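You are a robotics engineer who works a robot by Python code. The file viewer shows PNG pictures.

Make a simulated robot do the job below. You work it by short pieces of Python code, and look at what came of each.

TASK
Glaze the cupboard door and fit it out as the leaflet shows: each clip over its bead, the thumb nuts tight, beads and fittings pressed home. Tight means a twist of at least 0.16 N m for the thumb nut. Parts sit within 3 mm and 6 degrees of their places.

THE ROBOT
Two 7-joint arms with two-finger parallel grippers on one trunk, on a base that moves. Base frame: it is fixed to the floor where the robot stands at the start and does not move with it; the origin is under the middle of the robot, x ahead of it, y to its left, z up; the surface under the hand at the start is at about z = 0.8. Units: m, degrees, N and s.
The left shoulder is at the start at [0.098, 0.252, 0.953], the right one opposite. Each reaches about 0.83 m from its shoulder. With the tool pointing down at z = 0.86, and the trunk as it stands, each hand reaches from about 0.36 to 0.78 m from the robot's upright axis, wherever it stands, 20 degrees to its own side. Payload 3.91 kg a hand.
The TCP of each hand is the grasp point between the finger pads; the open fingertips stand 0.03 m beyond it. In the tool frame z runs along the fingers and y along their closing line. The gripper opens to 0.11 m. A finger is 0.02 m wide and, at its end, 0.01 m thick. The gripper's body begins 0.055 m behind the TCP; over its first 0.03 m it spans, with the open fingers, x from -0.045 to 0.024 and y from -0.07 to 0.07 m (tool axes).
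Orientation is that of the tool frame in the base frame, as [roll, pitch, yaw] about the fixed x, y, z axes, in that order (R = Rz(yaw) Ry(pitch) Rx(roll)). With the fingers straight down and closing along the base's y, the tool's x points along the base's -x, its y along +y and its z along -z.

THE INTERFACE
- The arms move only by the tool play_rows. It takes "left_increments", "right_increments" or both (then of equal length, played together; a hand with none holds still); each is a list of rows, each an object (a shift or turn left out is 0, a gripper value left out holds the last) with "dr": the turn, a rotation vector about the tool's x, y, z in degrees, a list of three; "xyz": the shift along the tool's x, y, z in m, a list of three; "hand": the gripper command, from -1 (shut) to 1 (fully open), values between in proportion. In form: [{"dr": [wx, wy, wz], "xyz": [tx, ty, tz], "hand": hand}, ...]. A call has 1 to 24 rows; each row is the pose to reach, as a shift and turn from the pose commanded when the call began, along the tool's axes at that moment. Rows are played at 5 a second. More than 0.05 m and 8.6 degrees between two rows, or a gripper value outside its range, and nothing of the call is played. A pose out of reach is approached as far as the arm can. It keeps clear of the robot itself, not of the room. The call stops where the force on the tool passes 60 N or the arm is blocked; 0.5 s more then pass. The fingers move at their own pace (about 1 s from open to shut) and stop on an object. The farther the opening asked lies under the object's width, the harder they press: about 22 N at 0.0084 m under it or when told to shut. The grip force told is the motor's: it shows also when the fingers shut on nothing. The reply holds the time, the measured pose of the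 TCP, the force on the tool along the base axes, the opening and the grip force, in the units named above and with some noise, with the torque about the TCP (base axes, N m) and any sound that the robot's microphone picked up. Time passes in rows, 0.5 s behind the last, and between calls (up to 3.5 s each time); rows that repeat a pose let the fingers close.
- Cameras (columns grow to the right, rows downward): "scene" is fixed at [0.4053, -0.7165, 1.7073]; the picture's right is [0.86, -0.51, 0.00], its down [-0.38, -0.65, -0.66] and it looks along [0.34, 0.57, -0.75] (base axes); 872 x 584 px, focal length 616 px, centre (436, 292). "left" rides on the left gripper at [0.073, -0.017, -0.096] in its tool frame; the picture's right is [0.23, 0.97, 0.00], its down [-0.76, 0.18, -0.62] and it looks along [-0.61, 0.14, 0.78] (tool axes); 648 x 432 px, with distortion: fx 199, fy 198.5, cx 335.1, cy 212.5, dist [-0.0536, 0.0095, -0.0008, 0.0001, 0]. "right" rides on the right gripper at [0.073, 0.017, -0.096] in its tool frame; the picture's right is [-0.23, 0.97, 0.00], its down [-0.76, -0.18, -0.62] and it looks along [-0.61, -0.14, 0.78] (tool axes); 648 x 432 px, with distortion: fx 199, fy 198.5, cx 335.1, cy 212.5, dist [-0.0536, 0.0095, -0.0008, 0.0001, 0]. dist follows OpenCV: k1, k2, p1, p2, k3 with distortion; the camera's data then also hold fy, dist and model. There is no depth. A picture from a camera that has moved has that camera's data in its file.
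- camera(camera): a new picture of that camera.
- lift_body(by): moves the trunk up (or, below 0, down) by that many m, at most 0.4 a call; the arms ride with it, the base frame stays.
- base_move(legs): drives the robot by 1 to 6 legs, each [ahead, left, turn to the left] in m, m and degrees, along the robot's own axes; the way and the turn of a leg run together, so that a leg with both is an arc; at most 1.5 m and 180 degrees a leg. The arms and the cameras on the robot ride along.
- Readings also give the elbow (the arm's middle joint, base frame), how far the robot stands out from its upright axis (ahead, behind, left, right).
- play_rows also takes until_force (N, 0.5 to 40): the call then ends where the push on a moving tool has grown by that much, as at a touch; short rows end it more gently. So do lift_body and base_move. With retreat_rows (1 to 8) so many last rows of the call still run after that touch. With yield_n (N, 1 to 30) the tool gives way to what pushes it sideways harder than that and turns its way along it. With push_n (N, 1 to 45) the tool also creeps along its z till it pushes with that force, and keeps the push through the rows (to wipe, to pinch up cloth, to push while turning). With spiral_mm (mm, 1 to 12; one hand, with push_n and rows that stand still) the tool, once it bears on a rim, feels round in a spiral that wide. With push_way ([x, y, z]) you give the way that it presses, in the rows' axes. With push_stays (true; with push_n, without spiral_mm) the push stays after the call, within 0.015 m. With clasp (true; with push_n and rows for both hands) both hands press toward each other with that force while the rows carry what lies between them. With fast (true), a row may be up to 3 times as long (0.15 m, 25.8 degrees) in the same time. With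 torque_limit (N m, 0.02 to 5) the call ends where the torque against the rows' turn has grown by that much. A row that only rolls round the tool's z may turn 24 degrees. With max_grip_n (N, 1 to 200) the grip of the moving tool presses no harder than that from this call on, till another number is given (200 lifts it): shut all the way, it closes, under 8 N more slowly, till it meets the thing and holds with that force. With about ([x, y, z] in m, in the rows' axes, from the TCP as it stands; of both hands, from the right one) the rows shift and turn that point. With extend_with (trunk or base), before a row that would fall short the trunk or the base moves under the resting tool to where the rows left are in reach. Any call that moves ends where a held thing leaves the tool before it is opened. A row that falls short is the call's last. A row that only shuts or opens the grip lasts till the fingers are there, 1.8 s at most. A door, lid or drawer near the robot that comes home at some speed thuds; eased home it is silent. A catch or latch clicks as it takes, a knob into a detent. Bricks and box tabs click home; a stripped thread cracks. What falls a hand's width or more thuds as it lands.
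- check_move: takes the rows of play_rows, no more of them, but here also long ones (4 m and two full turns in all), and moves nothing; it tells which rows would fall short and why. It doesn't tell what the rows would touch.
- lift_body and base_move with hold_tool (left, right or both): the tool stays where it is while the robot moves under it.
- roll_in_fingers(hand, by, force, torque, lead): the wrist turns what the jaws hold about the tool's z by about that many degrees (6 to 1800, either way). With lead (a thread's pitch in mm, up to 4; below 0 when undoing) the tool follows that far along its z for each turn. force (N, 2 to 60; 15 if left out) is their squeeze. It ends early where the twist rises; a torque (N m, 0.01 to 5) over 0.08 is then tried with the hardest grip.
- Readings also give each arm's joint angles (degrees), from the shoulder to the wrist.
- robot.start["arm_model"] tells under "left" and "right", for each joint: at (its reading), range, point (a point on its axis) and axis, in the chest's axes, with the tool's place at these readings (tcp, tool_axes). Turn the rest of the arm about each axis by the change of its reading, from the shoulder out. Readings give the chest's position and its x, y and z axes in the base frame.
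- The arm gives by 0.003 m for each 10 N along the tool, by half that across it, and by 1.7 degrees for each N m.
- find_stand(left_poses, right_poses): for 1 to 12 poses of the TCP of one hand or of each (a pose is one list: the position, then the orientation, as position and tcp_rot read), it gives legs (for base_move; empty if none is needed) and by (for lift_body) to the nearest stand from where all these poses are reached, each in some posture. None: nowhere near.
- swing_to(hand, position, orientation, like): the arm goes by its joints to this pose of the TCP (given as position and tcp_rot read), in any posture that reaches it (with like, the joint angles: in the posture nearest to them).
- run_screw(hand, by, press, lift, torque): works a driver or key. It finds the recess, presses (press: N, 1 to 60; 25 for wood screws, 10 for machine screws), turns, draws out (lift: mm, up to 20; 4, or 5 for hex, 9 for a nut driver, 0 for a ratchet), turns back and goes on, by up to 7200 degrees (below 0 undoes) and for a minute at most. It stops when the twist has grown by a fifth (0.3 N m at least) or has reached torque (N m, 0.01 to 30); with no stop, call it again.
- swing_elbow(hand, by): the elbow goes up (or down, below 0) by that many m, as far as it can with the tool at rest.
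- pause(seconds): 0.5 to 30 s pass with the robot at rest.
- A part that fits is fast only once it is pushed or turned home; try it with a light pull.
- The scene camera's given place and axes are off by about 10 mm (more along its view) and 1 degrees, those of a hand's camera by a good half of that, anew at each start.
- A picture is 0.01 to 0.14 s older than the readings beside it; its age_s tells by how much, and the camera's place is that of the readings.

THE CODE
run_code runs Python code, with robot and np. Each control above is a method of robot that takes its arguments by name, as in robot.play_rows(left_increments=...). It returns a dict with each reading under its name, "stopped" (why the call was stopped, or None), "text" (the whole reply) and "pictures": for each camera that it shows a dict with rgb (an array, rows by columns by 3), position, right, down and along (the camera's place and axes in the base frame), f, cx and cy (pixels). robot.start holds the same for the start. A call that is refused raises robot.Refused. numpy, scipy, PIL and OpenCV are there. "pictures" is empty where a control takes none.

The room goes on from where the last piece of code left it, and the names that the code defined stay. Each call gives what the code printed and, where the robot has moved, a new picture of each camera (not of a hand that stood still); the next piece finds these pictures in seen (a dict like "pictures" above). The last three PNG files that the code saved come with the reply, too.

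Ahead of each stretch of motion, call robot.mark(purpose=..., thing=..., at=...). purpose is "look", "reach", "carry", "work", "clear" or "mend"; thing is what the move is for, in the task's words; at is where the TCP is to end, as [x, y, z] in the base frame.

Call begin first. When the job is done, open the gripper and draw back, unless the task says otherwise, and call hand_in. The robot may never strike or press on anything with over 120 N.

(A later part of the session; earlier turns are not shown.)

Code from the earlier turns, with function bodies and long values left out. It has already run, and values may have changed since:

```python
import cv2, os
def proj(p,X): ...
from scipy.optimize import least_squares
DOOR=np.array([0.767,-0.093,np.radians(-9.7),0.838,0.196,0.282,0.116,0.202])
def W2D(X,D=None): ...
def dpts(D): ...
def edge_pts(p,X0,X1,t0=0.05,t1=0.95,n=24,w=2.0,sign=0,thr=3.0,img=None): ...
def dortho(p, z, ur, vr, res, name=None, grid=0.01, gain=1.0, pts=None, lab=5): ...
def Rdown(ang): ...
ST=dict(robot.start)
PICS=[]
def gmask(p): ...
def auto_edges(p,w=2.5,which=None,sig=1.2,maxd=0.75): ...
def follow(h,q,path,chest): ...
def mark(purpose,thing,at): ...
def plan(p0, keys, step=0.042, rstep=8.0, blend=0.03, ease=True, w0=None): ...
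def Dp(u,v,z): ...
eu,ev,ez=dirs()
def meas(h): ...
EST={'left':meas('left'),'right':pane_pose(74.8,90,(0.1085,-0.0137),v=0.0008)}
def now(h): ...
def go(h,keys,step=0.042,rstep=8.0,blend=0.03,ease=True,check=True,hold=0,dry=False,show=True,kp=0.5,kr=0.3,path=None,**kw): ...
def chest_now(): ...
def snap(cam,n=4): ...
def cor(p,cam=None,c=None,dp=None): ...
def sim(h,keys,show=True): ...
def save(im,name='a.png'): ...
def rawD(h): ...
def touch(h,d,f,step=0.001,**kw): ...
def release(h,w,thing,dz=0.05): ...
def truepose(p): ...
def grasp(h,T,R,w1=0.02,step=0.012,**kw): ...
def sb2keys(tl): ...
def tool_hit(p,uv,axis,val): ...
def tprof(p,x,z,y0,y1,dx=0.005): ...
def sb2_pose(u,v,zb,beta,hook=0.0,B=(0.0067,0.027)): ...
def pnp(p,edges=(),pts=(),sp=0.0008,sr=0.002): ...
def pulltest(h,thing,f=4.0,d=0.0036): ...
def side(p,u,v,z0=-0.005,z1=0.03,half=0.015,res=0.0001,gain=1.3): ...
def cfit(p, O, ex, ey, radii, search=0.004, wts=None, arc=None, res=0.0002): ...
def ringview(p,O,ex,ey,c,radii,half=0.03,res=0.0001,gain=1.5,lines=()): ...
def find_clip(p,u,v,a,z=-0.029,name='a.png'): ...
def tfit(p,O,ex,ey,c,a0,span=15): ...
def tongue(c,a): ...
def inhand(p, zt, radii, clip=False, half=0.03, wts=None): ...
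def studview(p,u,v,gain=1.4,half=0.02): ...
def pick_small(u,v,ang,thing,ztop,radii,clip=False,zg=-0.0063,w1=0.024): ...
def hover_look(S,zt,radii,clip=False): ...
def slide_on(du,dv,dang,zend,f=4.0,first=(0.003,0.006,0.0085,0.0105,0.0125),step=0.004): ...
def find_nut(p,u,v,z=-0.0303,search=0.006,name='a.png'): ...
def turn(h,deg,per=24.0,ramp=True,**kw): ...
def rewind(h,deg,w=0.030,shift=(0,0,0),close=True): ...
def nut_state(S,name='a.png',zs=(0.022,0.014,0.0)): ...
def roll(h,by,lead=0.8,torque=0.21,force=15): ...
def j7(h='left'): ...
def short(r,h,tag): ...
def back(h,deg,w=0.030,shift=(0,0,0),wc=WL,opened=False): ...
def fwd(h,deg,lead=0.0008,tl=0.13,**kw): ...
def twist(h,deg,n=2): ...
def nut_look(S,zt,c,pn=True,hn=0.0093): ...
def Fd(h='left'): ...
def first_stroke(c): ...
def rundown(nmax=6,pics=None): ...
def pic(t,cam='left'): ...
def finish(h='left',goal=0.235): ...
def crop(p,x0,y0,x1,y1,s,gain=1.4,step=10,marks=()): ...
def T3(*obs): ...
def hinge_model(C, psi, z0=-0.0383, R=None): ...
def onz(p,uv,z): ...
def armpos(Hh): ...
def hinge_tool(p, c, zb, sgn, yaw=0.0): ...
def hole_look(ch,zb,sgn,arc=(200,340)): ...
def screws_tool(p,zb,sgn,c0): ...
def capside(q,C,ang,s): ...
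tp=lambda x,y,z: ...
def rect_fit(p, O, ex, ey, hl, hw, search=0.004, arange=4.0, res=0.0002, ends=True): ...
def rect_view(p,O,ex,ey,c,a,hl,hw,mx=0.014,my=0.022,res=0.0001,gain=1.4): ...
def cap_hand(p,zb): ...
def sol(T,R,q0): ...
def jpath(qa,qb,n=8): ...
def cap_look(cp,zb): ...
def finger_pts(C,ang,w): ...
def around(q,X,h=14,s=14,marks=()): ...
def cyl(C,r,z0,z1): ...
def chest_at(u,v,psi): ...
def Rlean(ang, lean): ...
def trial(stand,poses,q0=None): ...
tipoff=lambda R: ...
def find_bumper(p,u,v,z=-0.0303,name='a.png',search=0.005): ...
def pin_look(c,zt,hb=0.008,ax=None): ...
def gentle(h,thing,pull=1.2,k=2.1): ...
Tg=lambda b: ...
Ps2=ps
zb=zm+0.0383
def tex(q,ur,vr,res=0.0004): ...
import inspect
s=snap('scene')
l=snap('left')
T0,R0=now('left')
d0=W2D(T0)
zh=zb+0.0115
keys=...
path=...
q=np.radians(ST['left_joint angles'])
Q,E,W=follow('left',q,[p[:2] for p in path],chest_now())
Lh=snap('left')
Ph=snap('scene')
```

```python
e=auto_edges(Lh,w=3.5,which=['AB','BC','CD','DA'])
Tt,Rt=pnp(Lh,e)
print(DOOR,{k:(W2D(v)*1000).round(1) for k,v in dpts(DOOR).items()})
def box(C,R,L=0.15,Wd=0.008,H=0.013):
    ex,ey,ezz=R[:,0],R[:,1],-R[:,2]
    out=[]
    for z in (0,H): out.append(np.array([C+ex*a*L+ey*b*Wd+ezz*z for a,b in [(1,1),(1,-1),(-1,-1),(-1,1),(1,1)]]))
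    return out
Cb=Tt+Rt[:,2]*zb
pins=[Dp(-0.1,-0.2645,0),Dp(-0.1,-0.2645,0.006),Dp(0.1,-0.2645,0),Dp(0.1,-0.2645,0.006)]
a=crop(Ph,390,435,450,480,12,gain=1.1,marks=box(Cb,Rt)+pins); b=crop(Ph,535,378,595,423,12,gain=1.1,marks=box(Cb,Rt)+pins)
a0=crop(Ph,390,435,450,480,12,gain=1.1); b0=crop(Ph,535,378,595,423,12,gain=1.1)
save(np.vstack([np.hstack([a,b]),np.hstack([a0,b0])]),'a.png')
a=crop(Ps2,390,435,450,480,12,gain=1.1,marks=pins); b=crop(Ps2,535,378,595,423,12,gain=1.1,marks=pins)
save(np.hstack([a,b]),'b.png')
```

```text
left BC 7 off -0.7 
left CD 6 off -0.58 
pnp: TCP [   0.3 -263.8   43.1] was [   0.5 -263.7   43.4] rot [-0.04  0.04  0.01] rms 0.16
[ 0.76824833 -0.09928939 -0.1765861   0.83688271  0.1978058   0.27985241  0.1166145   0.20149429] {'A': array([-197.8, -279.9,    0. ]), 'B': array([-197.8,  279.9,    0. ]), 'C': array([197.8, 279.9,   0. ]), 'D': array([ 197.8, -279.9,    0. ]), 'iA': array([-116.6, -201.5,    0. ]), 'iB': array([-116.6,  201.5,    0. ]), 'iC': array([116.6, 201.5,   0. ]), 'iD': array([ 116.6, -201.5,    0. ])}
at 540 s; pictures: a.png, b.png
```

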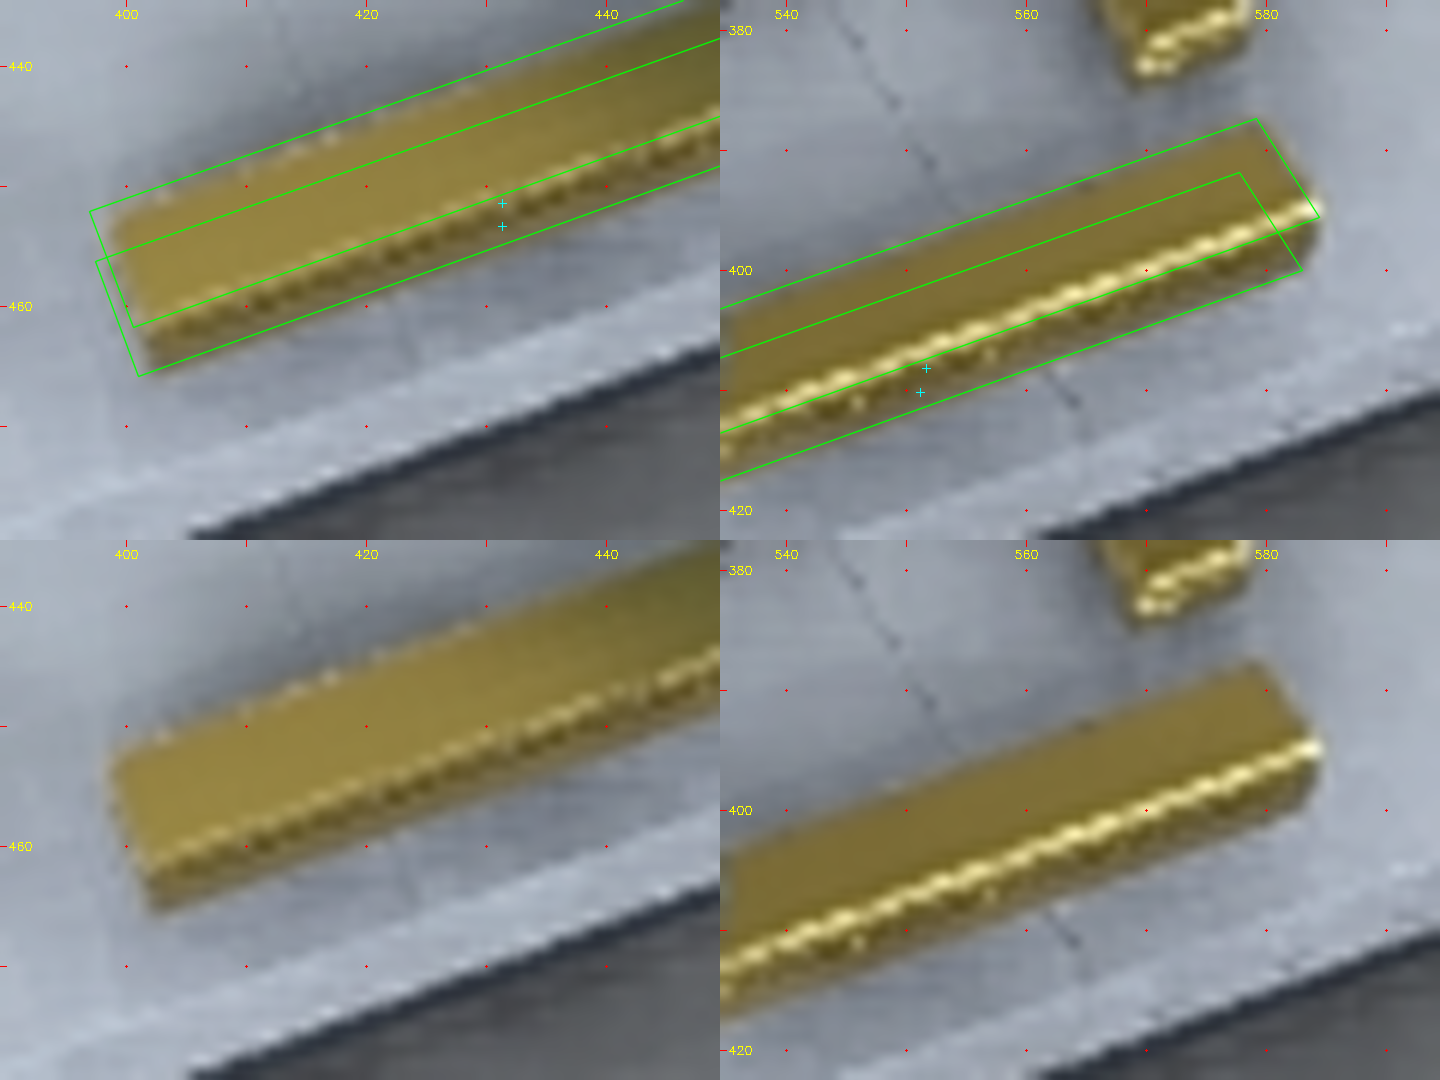

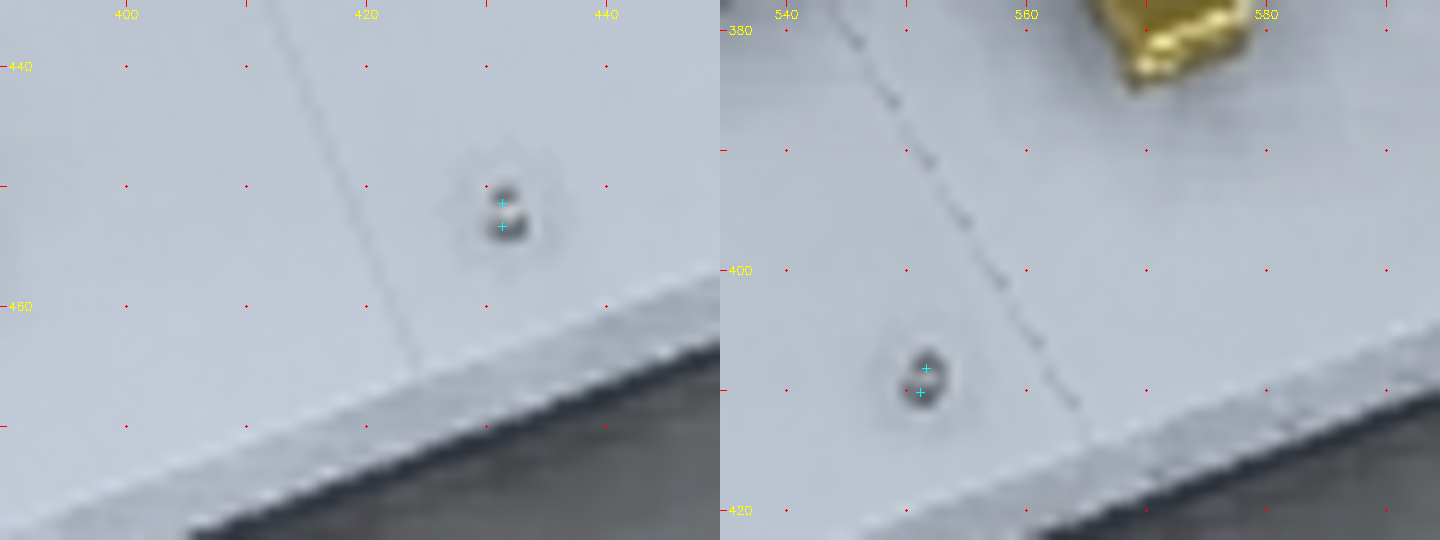

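```python
from scipy.ndimage import gaussian_filter, map_coordinates
def sil(p,pts,x0,y0,x1,y1,ss=8,sig=0.7):
    uv=proj(cor(p),pts); h=cv2.convexHull(uv.astype(np.float32))[:,0]
    xs=(np.arange((x1-x0)*ss)+0.5)/ss+x0-0.5; ys=(np.arange((y1-y0)*ss)+0.5)/ss+y0-0.5; X,Y=np.meshgrid(xs,ys)
    c=h.mean(0); d=np.full(X.shape,1e9)
    for a,b in zip(h,np.roll(h,-1,0)):
        t=b-a; L=np.linalg.norm(t)
        if L<1e-4: continue
        n=np.array([-t[1],t[0]])/L; n*=np.sign((c-a)@n); d=np.minimum(d,(X-a[0])*n[0]+(Y-a[1])*n[1])
    m=np.clip(0.5+d*ss,0,1); m=gaussian_filter(m,sig*ss,mode='nearest')
    return m.reshape(y1-y0,ss,x1-x0,ss).mean((1,3))
def stripfit(p,z0,H=0.013,show=False):
    rois=[(392,440,425,474),(560,386,592,412)]
    img=p['rgb'].astype(float); yel=(img[...,0]+img[...,1])/2-img[...,2]; blu=img[...,2]
    def f(x,ret=False):
        u,v,a,L,Wd,sg=x; R=Rdown(180+a); P=np.vstack(box(Dp(u/1000,v/1000,z0),R,L/2000,Wd/2000,H)); out=[]
        for (x0,y0,x1,y1) in rois:
            m=sil(p,P,x0,y0,x1,y1,4,sg); I=blu[y0:y1,x0:x1]; Yg,Xg=np.mgrid[0:y1-y0,0:x1-x0]
            w=(m>0.01)&(m<0.99)
            A=np.stack([m,1-m,(1-m)*Xg/30,(1-m)*Yg/30],-1); c=np.linalg.lstsq(A[w0[(x0,y0)]],I[w0[(x0,y0)]],rcond=None)[0]
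            out.append((A@c-I)[w0[(x0,y0)]])
        return np.concatenate(out)
    x=np.array([1,-264,0,299,16,0.7]); w0={}
    for (x0,y0,x1,y1) in rois:
        m=sil(p,np.vstack(box(Dp(x[0]/1000,x[1]/1000,z0),Rdown(180),0.1495,0.008,H)),x0,y0,x1,y1,4,1.2); w0[(x0,y0)]=(m>0.03)&(m<0.95)
    s=least_squares(f,x,loss='soft_l1',f_scale=6,diff_step=None,x_scale=[1,1,0.3,1,1,0.2],jac='3-point')
    return s.x,np.sqrt(np.mean(s.fun**2))
print(stripfit(Ph,0.0112))
# pins in the scene picture
def pinfit(p,u0):
    c=proj(cor(p),Dp(u0,-0.2645,0.003)); x0,y0=int(c[0])-5,int(c[1])-6; I=p['rgb'][y0:y0+13,x0:x0+12].astype(float).mean(2)
    bg=np.median(I); d=np.clip(bg-I-10,0,None); Y,X=np.mgrid[y0:y0+13,x0:x0+12]; return np.array([(d*X).sum(),(d*Y).sum()])/d.sum()
for u0 in(-0.1,0.1):
    for P_ in (Ps2,s):
        c=pinfit(P_,u0); print(u0,c.round(2),[(W2D(onz(P_,c,z))*1000).round(1) for z in (0.002,0.003)] if False else '', proj(cor(P_),Dp(u0,-0.2645,0.003)).round(2))
im=dortho(Lh,0.0,(-0.135,0.01),(-0.31,-0.19),0.00015,gain=1.2); im2=dortho(Lh,W2D(Cb)[2]+0.013,(-0.135,0.01),(-0.31,-0.19),0.00015,gain=1.2)
save(np.hstack([im,im2]),'a.png')
```

```text
(array([   1.39743824, -264.5783981 ,    0.28030353,  297.89393715,   15.874449  ,    0.96520619]), np.float64(10.74010489322874))
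-0.1 [431.76 452.83]  [431.37 452.41]
-0.1 [431.76 452.83]  [431.37 452.41]
0.1 [551.59 409.31]  [551.45 409.24]
0.1 [551.6  409.31]  [551.45 409.24]
at 540 s; pictures: a.png
```

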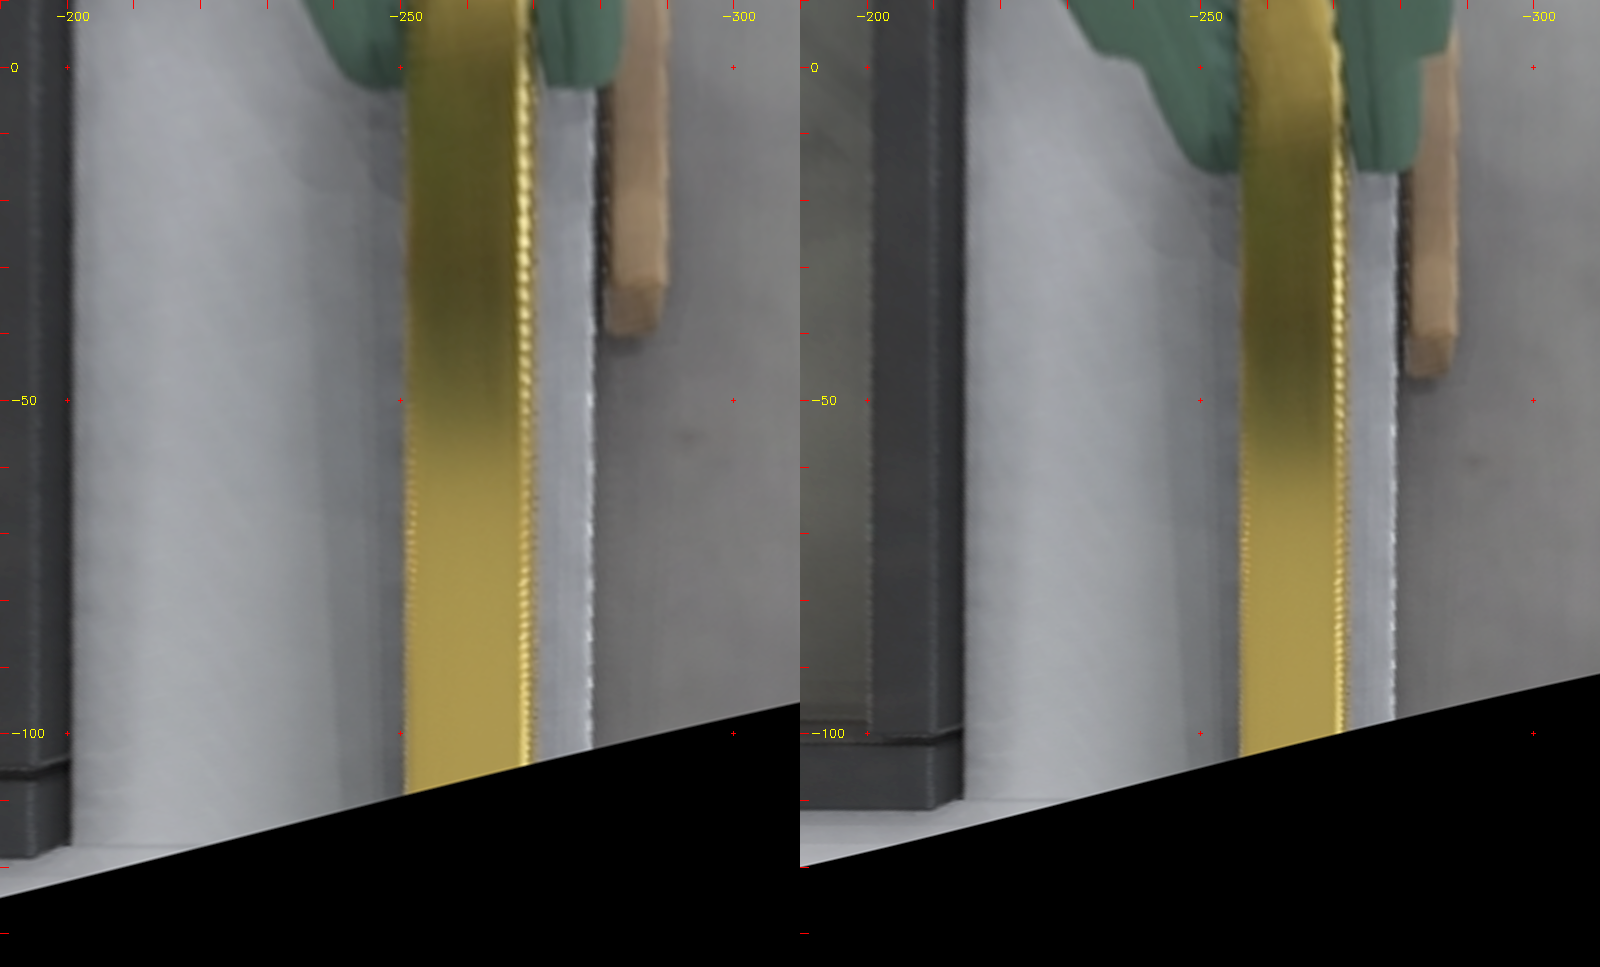

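```python
def line_v(p,v,z,u0,u1,sign=0,w=2.5,img=None):
    uv=edge_pts(p,Dp(u0,v,z),Dp(u1,v,z),0,1,40,w=w,sign=sign,thr=4,img=img); X=np.array([onz(p,a,z) for a in uv])*1000
    k=np.ones(len(X),bool)
    for _ in range(3):
        c=np.polyfit(X[k,0],X[k,1],1); r=X[:,1]-np.polyval(c,X[:,0]); k=np.abs(r)<max(2*r[k].std(),0.1)
    print('v@-50 %.2f  slope %.2f deg  n %d sd %.2f'%(np.polyval(c,-50),np.degrees(c[0]),k.sum(),r[k].std())); return c
im=Lh['rgb'].astype(float); yel=(im[...,0]+im[...,1])/2-im[...,2]
zt=W2D(Cb)[2]+0.013
line_v(Lh,-0.2792,0,-0.1,-0.045); line_v(Lh,-0.2792,0,-0.1,-0.008); line_v(Lh,-0.2008,0,-0.112,0.03)
line_v(Lh,-0.2562,zt-0.001,-0.1,-0.02,img=im[...,2]); line_v(Lh,-0.2722,zt-0.001,-0.098,-0.02,img=yel)
line_v(Lh,-0.2562,zt-0.001,-0.1,-0.02,img=yel);line_v(Lh,-0.2722,zt-0.001,-0.098,-0.02,img=im[...,2],w=1.5)
print(W2D(cor(Lh)['position'])*1000, np.degrees(np.arctan2(Rt[:,0]@ev,Rt[:,0]@eu)))
# earlier hand pictures that show a pin and the right edge together
for P_ in PICS:
    if P_['cam']=='scene': continue
    for u0 in(-0.1,0.1):
        X=Dp(u0,-0.2645,0.003); q=cor(P_); uv=proj(q,X); d=np.linalg.norm(X-q['position'])
        if d<0.24 and 10<uv[0]<638 and 10<uv[1]<420 and (X-q['position'])@q['along']>0.05 and not gmask(P_)[int(uv[1]),int(uv[0])]: print(P_['cam'],P_['time'],u0,uv.round(0),d.round(3),(W2D(q['position'])*1000).round(0))
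```

```text
v@-50 -278.88  slope -0.23 deg  n 34 sd 0.04
v@-50 -278.90  slope -0.24 deg  n 36 sd 0.07
v@-50 -200.97  slope -0.15 deg  n 40 sd 0.03
v@-50 -256.19  slope 0.17 deg  n 33 sd 0.11
v@-50 -271.81  slope -0.23 deg  n 35 sd 0.05
v@-50 -255.79  slope 0.12 deg  n 40 sd 0.03
v@-50 -272.18  slope -0.10 deg  n 28 sd 0.12
[ -76.616187   -281.21783723  140.11564452] -179.913744775726
left 112.2 -0.1 [140. 170.] 0.237 [-210. -117.  153.]
left 113.7 -0.1 [135. 173.] 0.235 [-210. -116.  149.]
left 116.2 -0.1 [115. 184.] 0.223 [-210. -116.  129.]
left 117.8 -0.1 [114. 185.] 0.223 [-210. -116.  128.]
left 273.7 0.1 [122.  59.] 0.221 [  57. -124.  168.]
left 276.1 0.1 [86. 58.] 0.205 [  58. -123.  145.]
left 287.1 0.1 [590.  20.] 0.198 [ 185. -155.  144.]
left 311.4 0.1 [561. 140.] 0.217 [ 203. -131.  140.]
left 335.1 -0.1 [117.  20.] 0.212 [-185. -159.  165.]
left 337.0 -0.1 [92. 31.] 0.204 [-186. -153.  150.]
left 338.9 -0.1 [82. 33.] 0.201 [-188. -154.  145.]
left 374.3 -0.1 [526. 198.] 0.235 [-54. -79. 140.]
left 467.8 0.1 [251.  78.] 0.149 [  80. -218.  143.]
left 469.9 0.1 [243.  79.] 0.138 [  80. -217.  131.]
left 540.2 -0.1 [378.  13.] 0.14 [ -77. -281.  140.]
at 540 s; pictures: none, as the robot has not moved
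```

```python
ims=[]
for t,u0 in((469.9,0.1),(467.8,0.1),(337.0,-0.1),(287.1,0.1)):
    P_=pic(t,'left'); print(t); 
    try: line_v(P_,-0.2795,0,u0-0.02,u0+0.03,w=3)
    except Exception as e_: print(e_)
    ims.append(np.vstack([dortho(P_,z,(u0-0.015,u0+0.015),(-0.285,-0.255),0.00007,gain=1.1,grid=0.005,lab=1) for z in (0,0.006)]))
save(np.hstack(ims),'a.png')
```

```text
469.9
v@-50 -280.53  slope 0.23 deg  n 37 sd 0.08
467.8
v@-50 -280.01  slope 0.08 deg  n 35 sd 0.07
337.0
v@-50 -279.64  slope -0.32 deg  n 22 sd 0.04
287.1
v@-50 -281.42  slope 0.68 deg  n 11 sd 0.01
at 540 s; pictures: a.png
```

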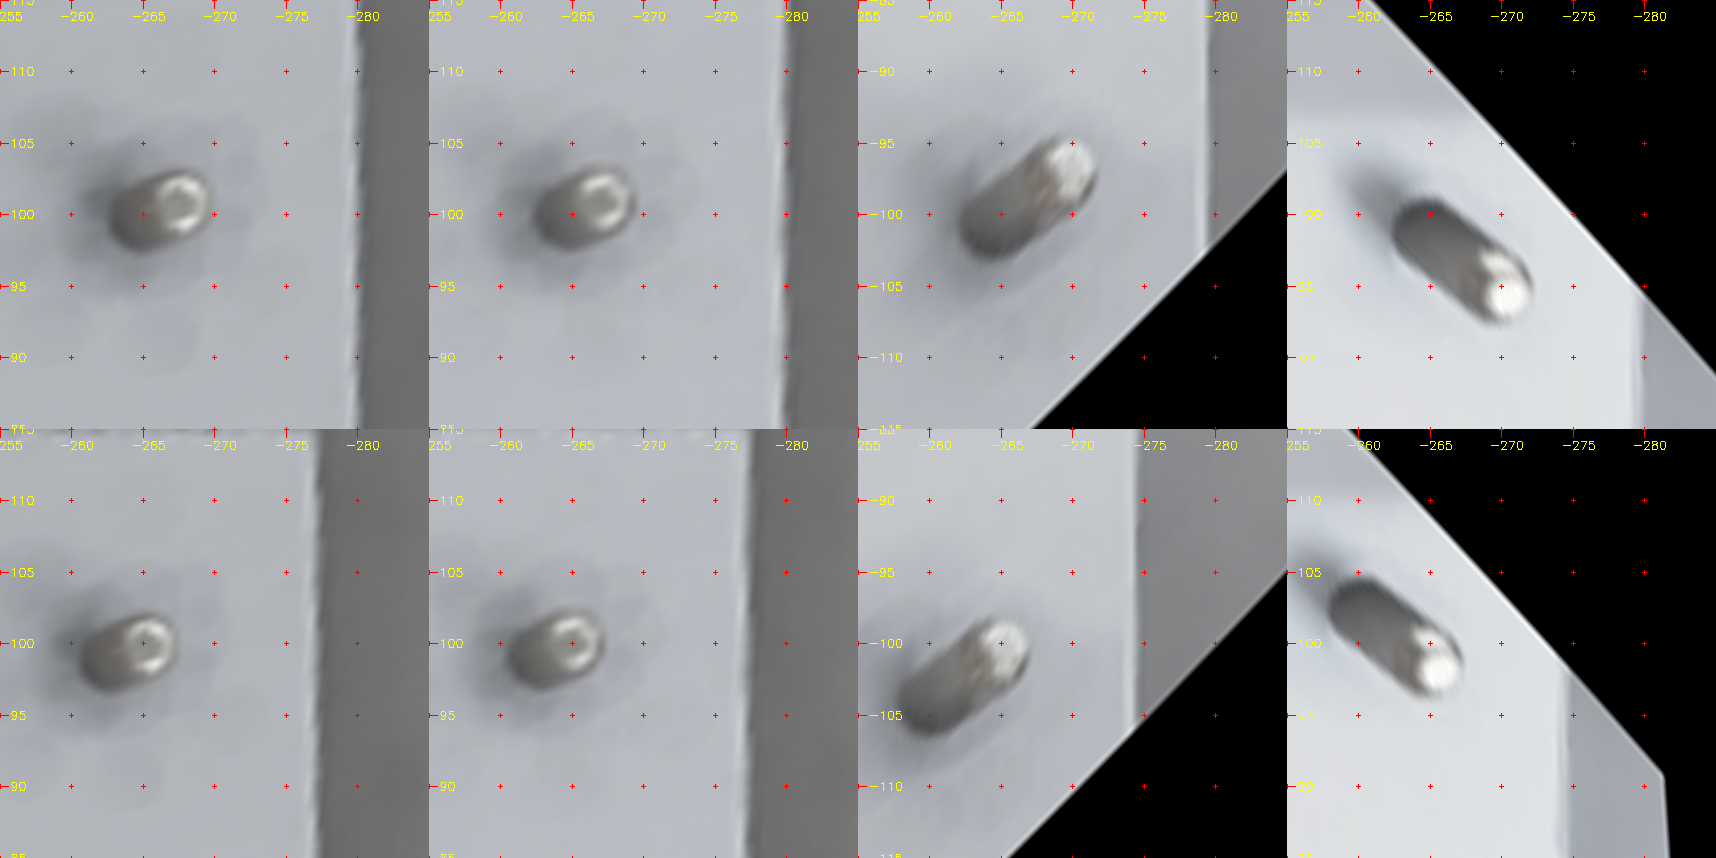

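```python
EST['left']=Lh['tcp']
mark('work','strip',Dp(-0.0004,-0.2637,zb))
r=slide_on(-0.0009,0.0001,-0.12,zb-0.005,f=8,first=(0.002,0.004,0.0055,0.007),step=0.002)
print(r['text'])
```

```text
time: 542.5; opening: 0.0159; gripper_force: 22.4; joint angles: [-50.6, 135.8, 78.1, 83.1, 96.0, -83.7, 93.6]; left roll: [260.0, -80.0]; heard: snap; stopped in row 8 (left hand): the force on the tool changed by as much as was asked; the commanded pose now lies on the row's line, as far along as the tool got | F [-0.5 -0.6  0.7] M [ 0.02 -0.04 -0.01] | D [   0.2 -263.    33.4] ang -179.8 z [ 0.    -0.002 -1.   ]
   meas-pred mm [-0.1  0.3  0.1] deg [-0.08 -0.04  0.23] EST [  -0.4 -263.6   33. ]
(array([  -1.2, -263.6,   32.5]), array([   0.2, -263. ,   33.4]))
time: 542.5
left_position: [0.7222, -0.3582, 0.8703]
left_tcp_rot: [-179.9, 0.0, 170.1]
left_contact_force: [-0.6, -0.5, 0.7]
left_wrist_torque: [0.01, -0.04, -0.01]
left_opening: 0.0159
left_gripper_force: 22.4
left_joint angles: [-50.6, 135.8, 78.1, 83.1, 96.0, -83.7, 93.6]
left_elbow: [0.7634, -0.0508, 1.0891]
right_position: [0.0599, -0.4021, 1.0555]
right_tcp_rot: [179.9, -0.2, 59.2]
right_contact_force: [-0.3, 0.4, 0.2]
right_wrist_torque: [0.02, 0.0, 0.0]
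right_opening: 0.0803
right_gripper_force: 0.1
right_joint angles: [151.3, 71.3, -85.5, 126.6, -62.0, 109.2, -64.0]
right_elbow: [-0.2237, -0.3513, 1.131]
left joints allow a turn about the tool's z of: [260.0, -80.0]
trunk travel left (down, up): [-0.326, 0.188]
robot x, y, heading: [0.2046, 0.0555, -65.5]
stands out: [0.654, 0.311, 0.536, 0.626]
chest position: [0.2281, 0.0016, 1.0729]
chest axes: [[0.3526, -0.7695, -0.5326], [0.9091, 0.4165, 0.0001], [0.2218, -0.4842, 0.8464]]
heard: snap
stopped in row 8 (left hand): the force on the tool changed by as much as was asked; the commanded pose now lies on the row's line, as far along as the tool got
at 542 s; pictures: scene, left
```

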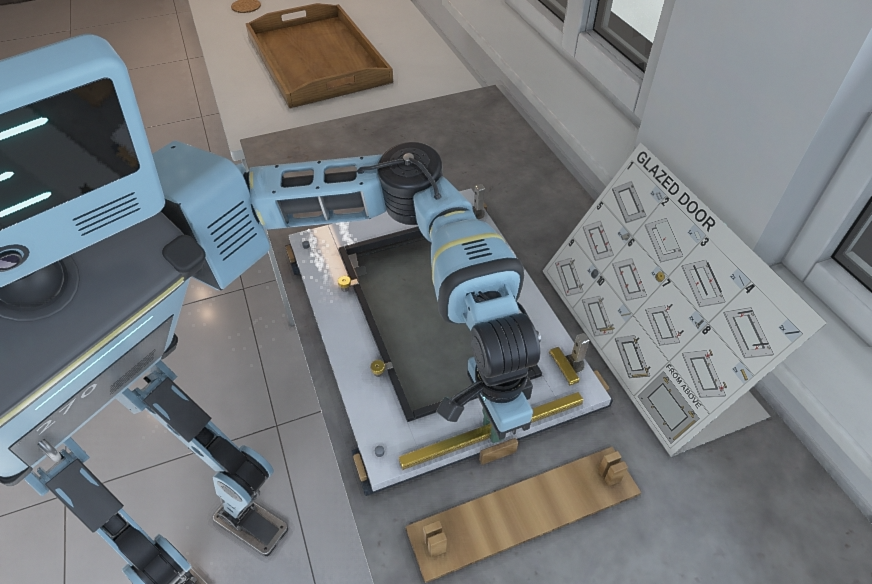

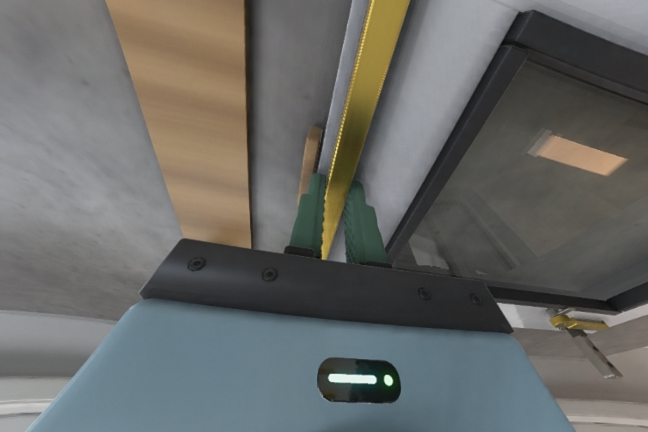

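```python
Lh2=snap('left'); Ph2=snap('scene')
Cb2=Dp(0.0003,-0.2650,0); R2=Rdown(180)
a=crop(Ph2,390,435,450,480,12,gain=1.1,marks=box(Cb2,R2)); b=crop(Ph2,535,378,595,423,12,gain=1.1,marks=box(Cb2,R2))
a0=crop(Ph2,390,435,450,480,12,gain=1.1); b0=crop(Ph2,535,378,595,423,12,gain=1.1)
save(np.vstack([np.hstack([a,b]),np.hstack([a0,b0])]),'a.png')
src=inspect.getsource(stripfit).replace('(392,440,425,474),(560,386,592,412)','(392,443,425,477),(559,389,591,415)'); exec(src.replace('def stripfit','def stripfit2'))
for z in (0,0.001): print(z,stripfit2(Ph2,z))
line_v(Lh2,-0.2792,0,-0.09,-0.01); 
im=Lh2['rgb'].astype(float); yel=(im[...,0]+im[...,1])/2-im[...,2]
line_v(Lh2,-0.2562,0.0125,-0.09,-0.02,img=yel); line_v(Lh2,-0.2722,0.0125,-0.09,-0.02,img=yel);
```

```text
0 (array([   0.26180438, -264.38381795,    0.25696528,  298.54551985,   15.85276798,    1.0668296 ]), np.float64(11.397208738298353))
0.001 (array([  -0.0241945 , -264.8789376 ,    0.23791091,  298.60868802,   16.07424468,    1.0805532 ]), np.float64(11.481897684858508))
v@-50 -278.79  slope -0.34 deg  n 39 sd 0.07
v@-50 -255.29  slope -0.06 deg  n 39 sd 0.04
v@-50 -271.41  slope -0.28 deg  n 37 sd 0.06
at 542 s; pictures: a.png
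```

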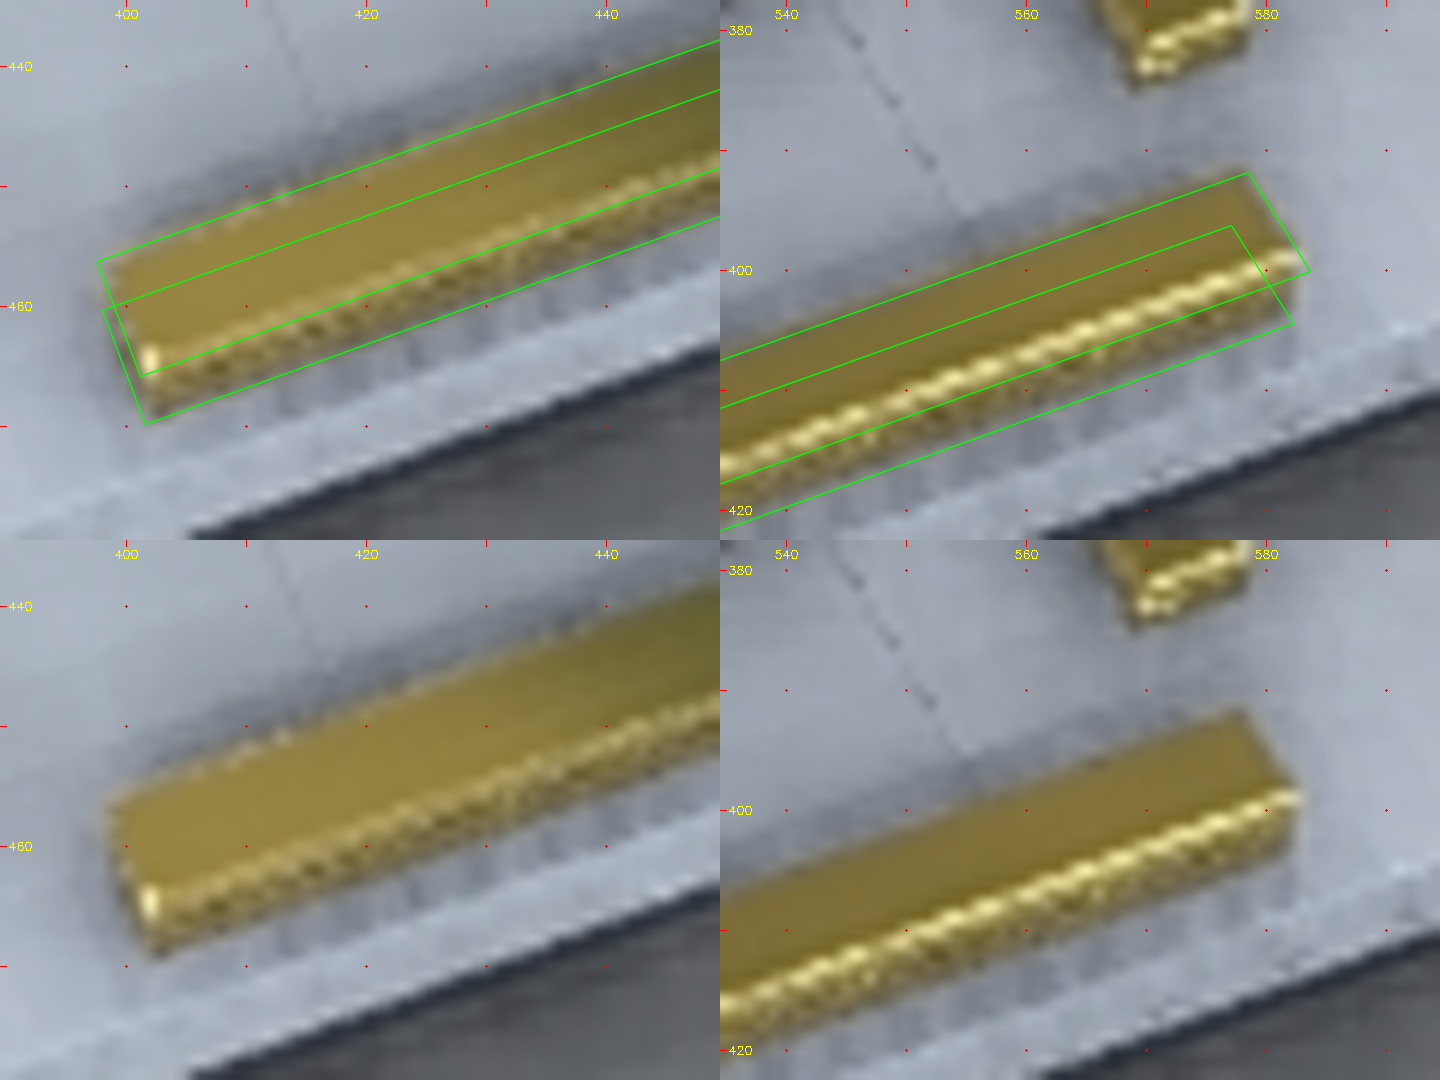

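```python
T,R=now('left'); print(ST['time'],rawD('left'))
mark('work','strip',T-ez*0.001)
r=touch('left',-ez*0.007,14,step=0.0014); print(rawD('left'))
```

```text
542.5 (array([  -1.2, -263.6,   32.5]), array([   0.2, -263. ,   33.4]))
time: 543.7; opening: 0.0159; gripper_force: 21.6; joint angles: [-50.7, 135.9, 78.0, 82.9, 96.0, -83.6, 93.4]; left roll: [260.0, -80.0] | F [ 1.4  2.1 12.4] M [0.14 0.03 0.01] | D [   0.2 -263.    33.4] ang -179.8 z [ 0.    -0.003 -1.   ]
   meas-pred mm [-0.1  0.3  7. ] deg [-0.18 -0.05  0.23] EST [  -0.4 -263.6   26. ]
(array([  -1.2, -263.6,   32.5]), array([   0.2, -263. ,   33.4]))
at 544 s; pictures: scene
```

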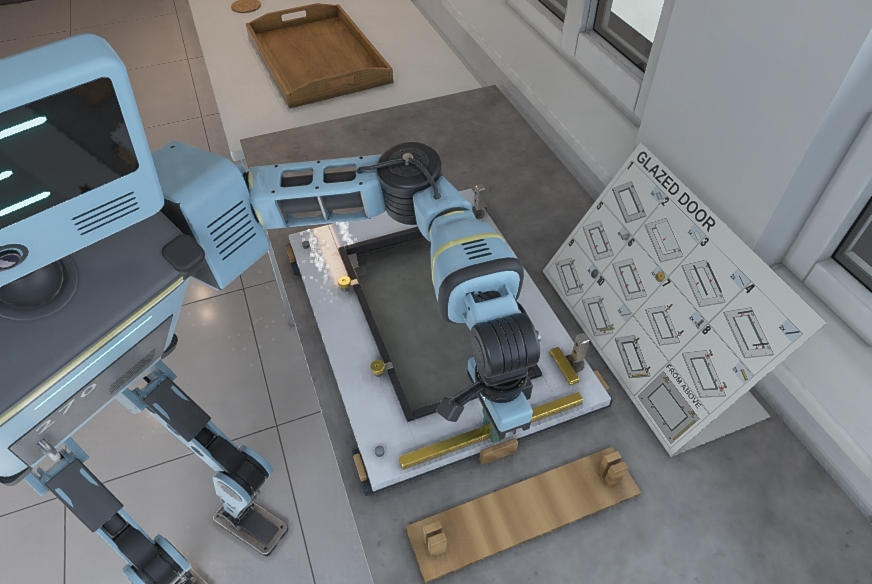

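```python
T,R=now('left'); mark('work','strip',T+ez*0.007); z0=W2D(meas('left')[0])[2]
r=go('left',[],path=[(T+ez*d/1000,R,None) for d in (4,7,8.5,9.5,9.5,9.5,9.5)],kp=0.0,kr=0.0,check=False)
print(rawD('left'),'rose',(W2D(meas('left')[0])[2]-z0)*1000)
```

```text
time: 545.2; mean force: [-1.19, 0.11, -7.31]; opening: 0.0159; gripper_force: 21.2; joint angles: [-50.3, 135.8, 77.7, 83.3, 96.1, -83.5, 93.6]; left roll: [260.0, -80.0] | F [-1.5  0.4 -9.3] M [-0.05 -0.03  0.  ] | D [   0.2 -263.    33.4] ang -179.8 z [ 0.    -0.002 -1.   ]
   meas-pred mm [-0.1  0.3 -2.5] deg [-0.12 -0.04  0.23] EST [  -0.4 -263.6   35.5]
(array([  -1.2, -263.6,   32.5]), array([   0.2, -263. ,   33.4])) rose -0.01421701031500966
at 545 s; pictures: scene
```

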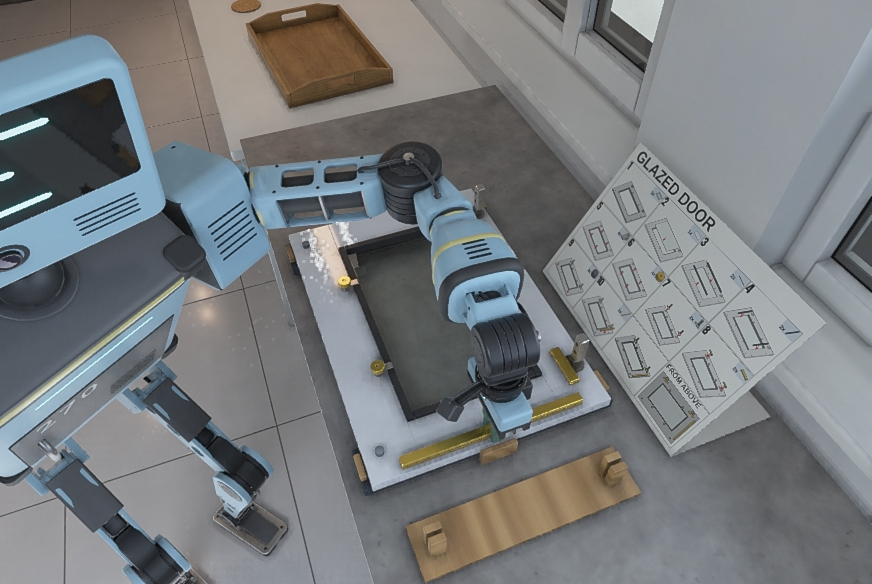

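```python
T,R=now('left'); Tend=Dp(-0.05,-0.10,0.19)
keys=[(T+ez*0.045,R,0.04),(Dp(-0.01,-0.235,0.125),Rdown(183),0.06),(Tend,Rdown(200),0.08)]
Q,E,W=sim('left',keys); print(np.degrees(Q)[:,1].round(0))
assert E.max()<0.002 and np.degrees(Q)[:,1].max()<145
mark('clear','strip',Tend)
r=go('left',[],path=[(T-ez*0.002,R,0.026)]*3,kp=0.0,kr=0.0,check=False)
assert ST['left_opening']>0.021
r=go('left',keys)
Lf=snap('left'); Pf=snap('scene')
save(crop(Pf,280,170,630,510,4,gain=1.1,step=1000),'a.png'); save(cv2.resize(Lf['rgb'],None,fx=2.5,fy=2.5,interpolation=cv2.INTER_CUBIC),'l.png')
```

```text
ik err [0. 0. 0. 0. 0. 0. 0. 0.] end [  3. 119.  44. 114. 117. -89. 117.] elbow [-0.04  0.21  0.37]
[137. 137. 134. 130. 126. 122. 119. 119.]
time: 545.9; mean force: [-0.23, -0.31, -0.03]; opening: 0.0259; gripper_force: 0.1; joint angles: [-50.3, 135.9, 77.7, 83.1, 96.2, -83.5, 93.0]; left roll: [260.0, -80.0] | F [-0.1  0.4 -0.6] M [ 0.01  0.   -0.02] | D [   0.9 -265.5   33.9] ang 179.7 z [-0.    -0.003 -1.   ]
   meas-pred mm [ 1.6 -1.7 -0.1] deg [-0.17 -0.07 -0.24] EST [  -0.4 -263.6   33.5]
time: 548.1; opening: 0.0826; gripper_force: 0.0; joint angles: [-29.1, 111.7, 83.4, 114.3, 108.3, -103.7, 123.0]; left roll: [290.0, -50.0] | F [-0.5  0.5  0.8] M [0.02 0.04 0.03] | D [-50.5 -99.9 189.2] ang -160.0 z [-0.003 -0.001 -1.   ]
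   meas-pred mm [-0.5 -0.3 -1.2] deg [-0.12  0.17 -0.01] EST [ -50.2 -100.1  189.3]
at 548 s; pictures: scene, left, a.png, l.png
```

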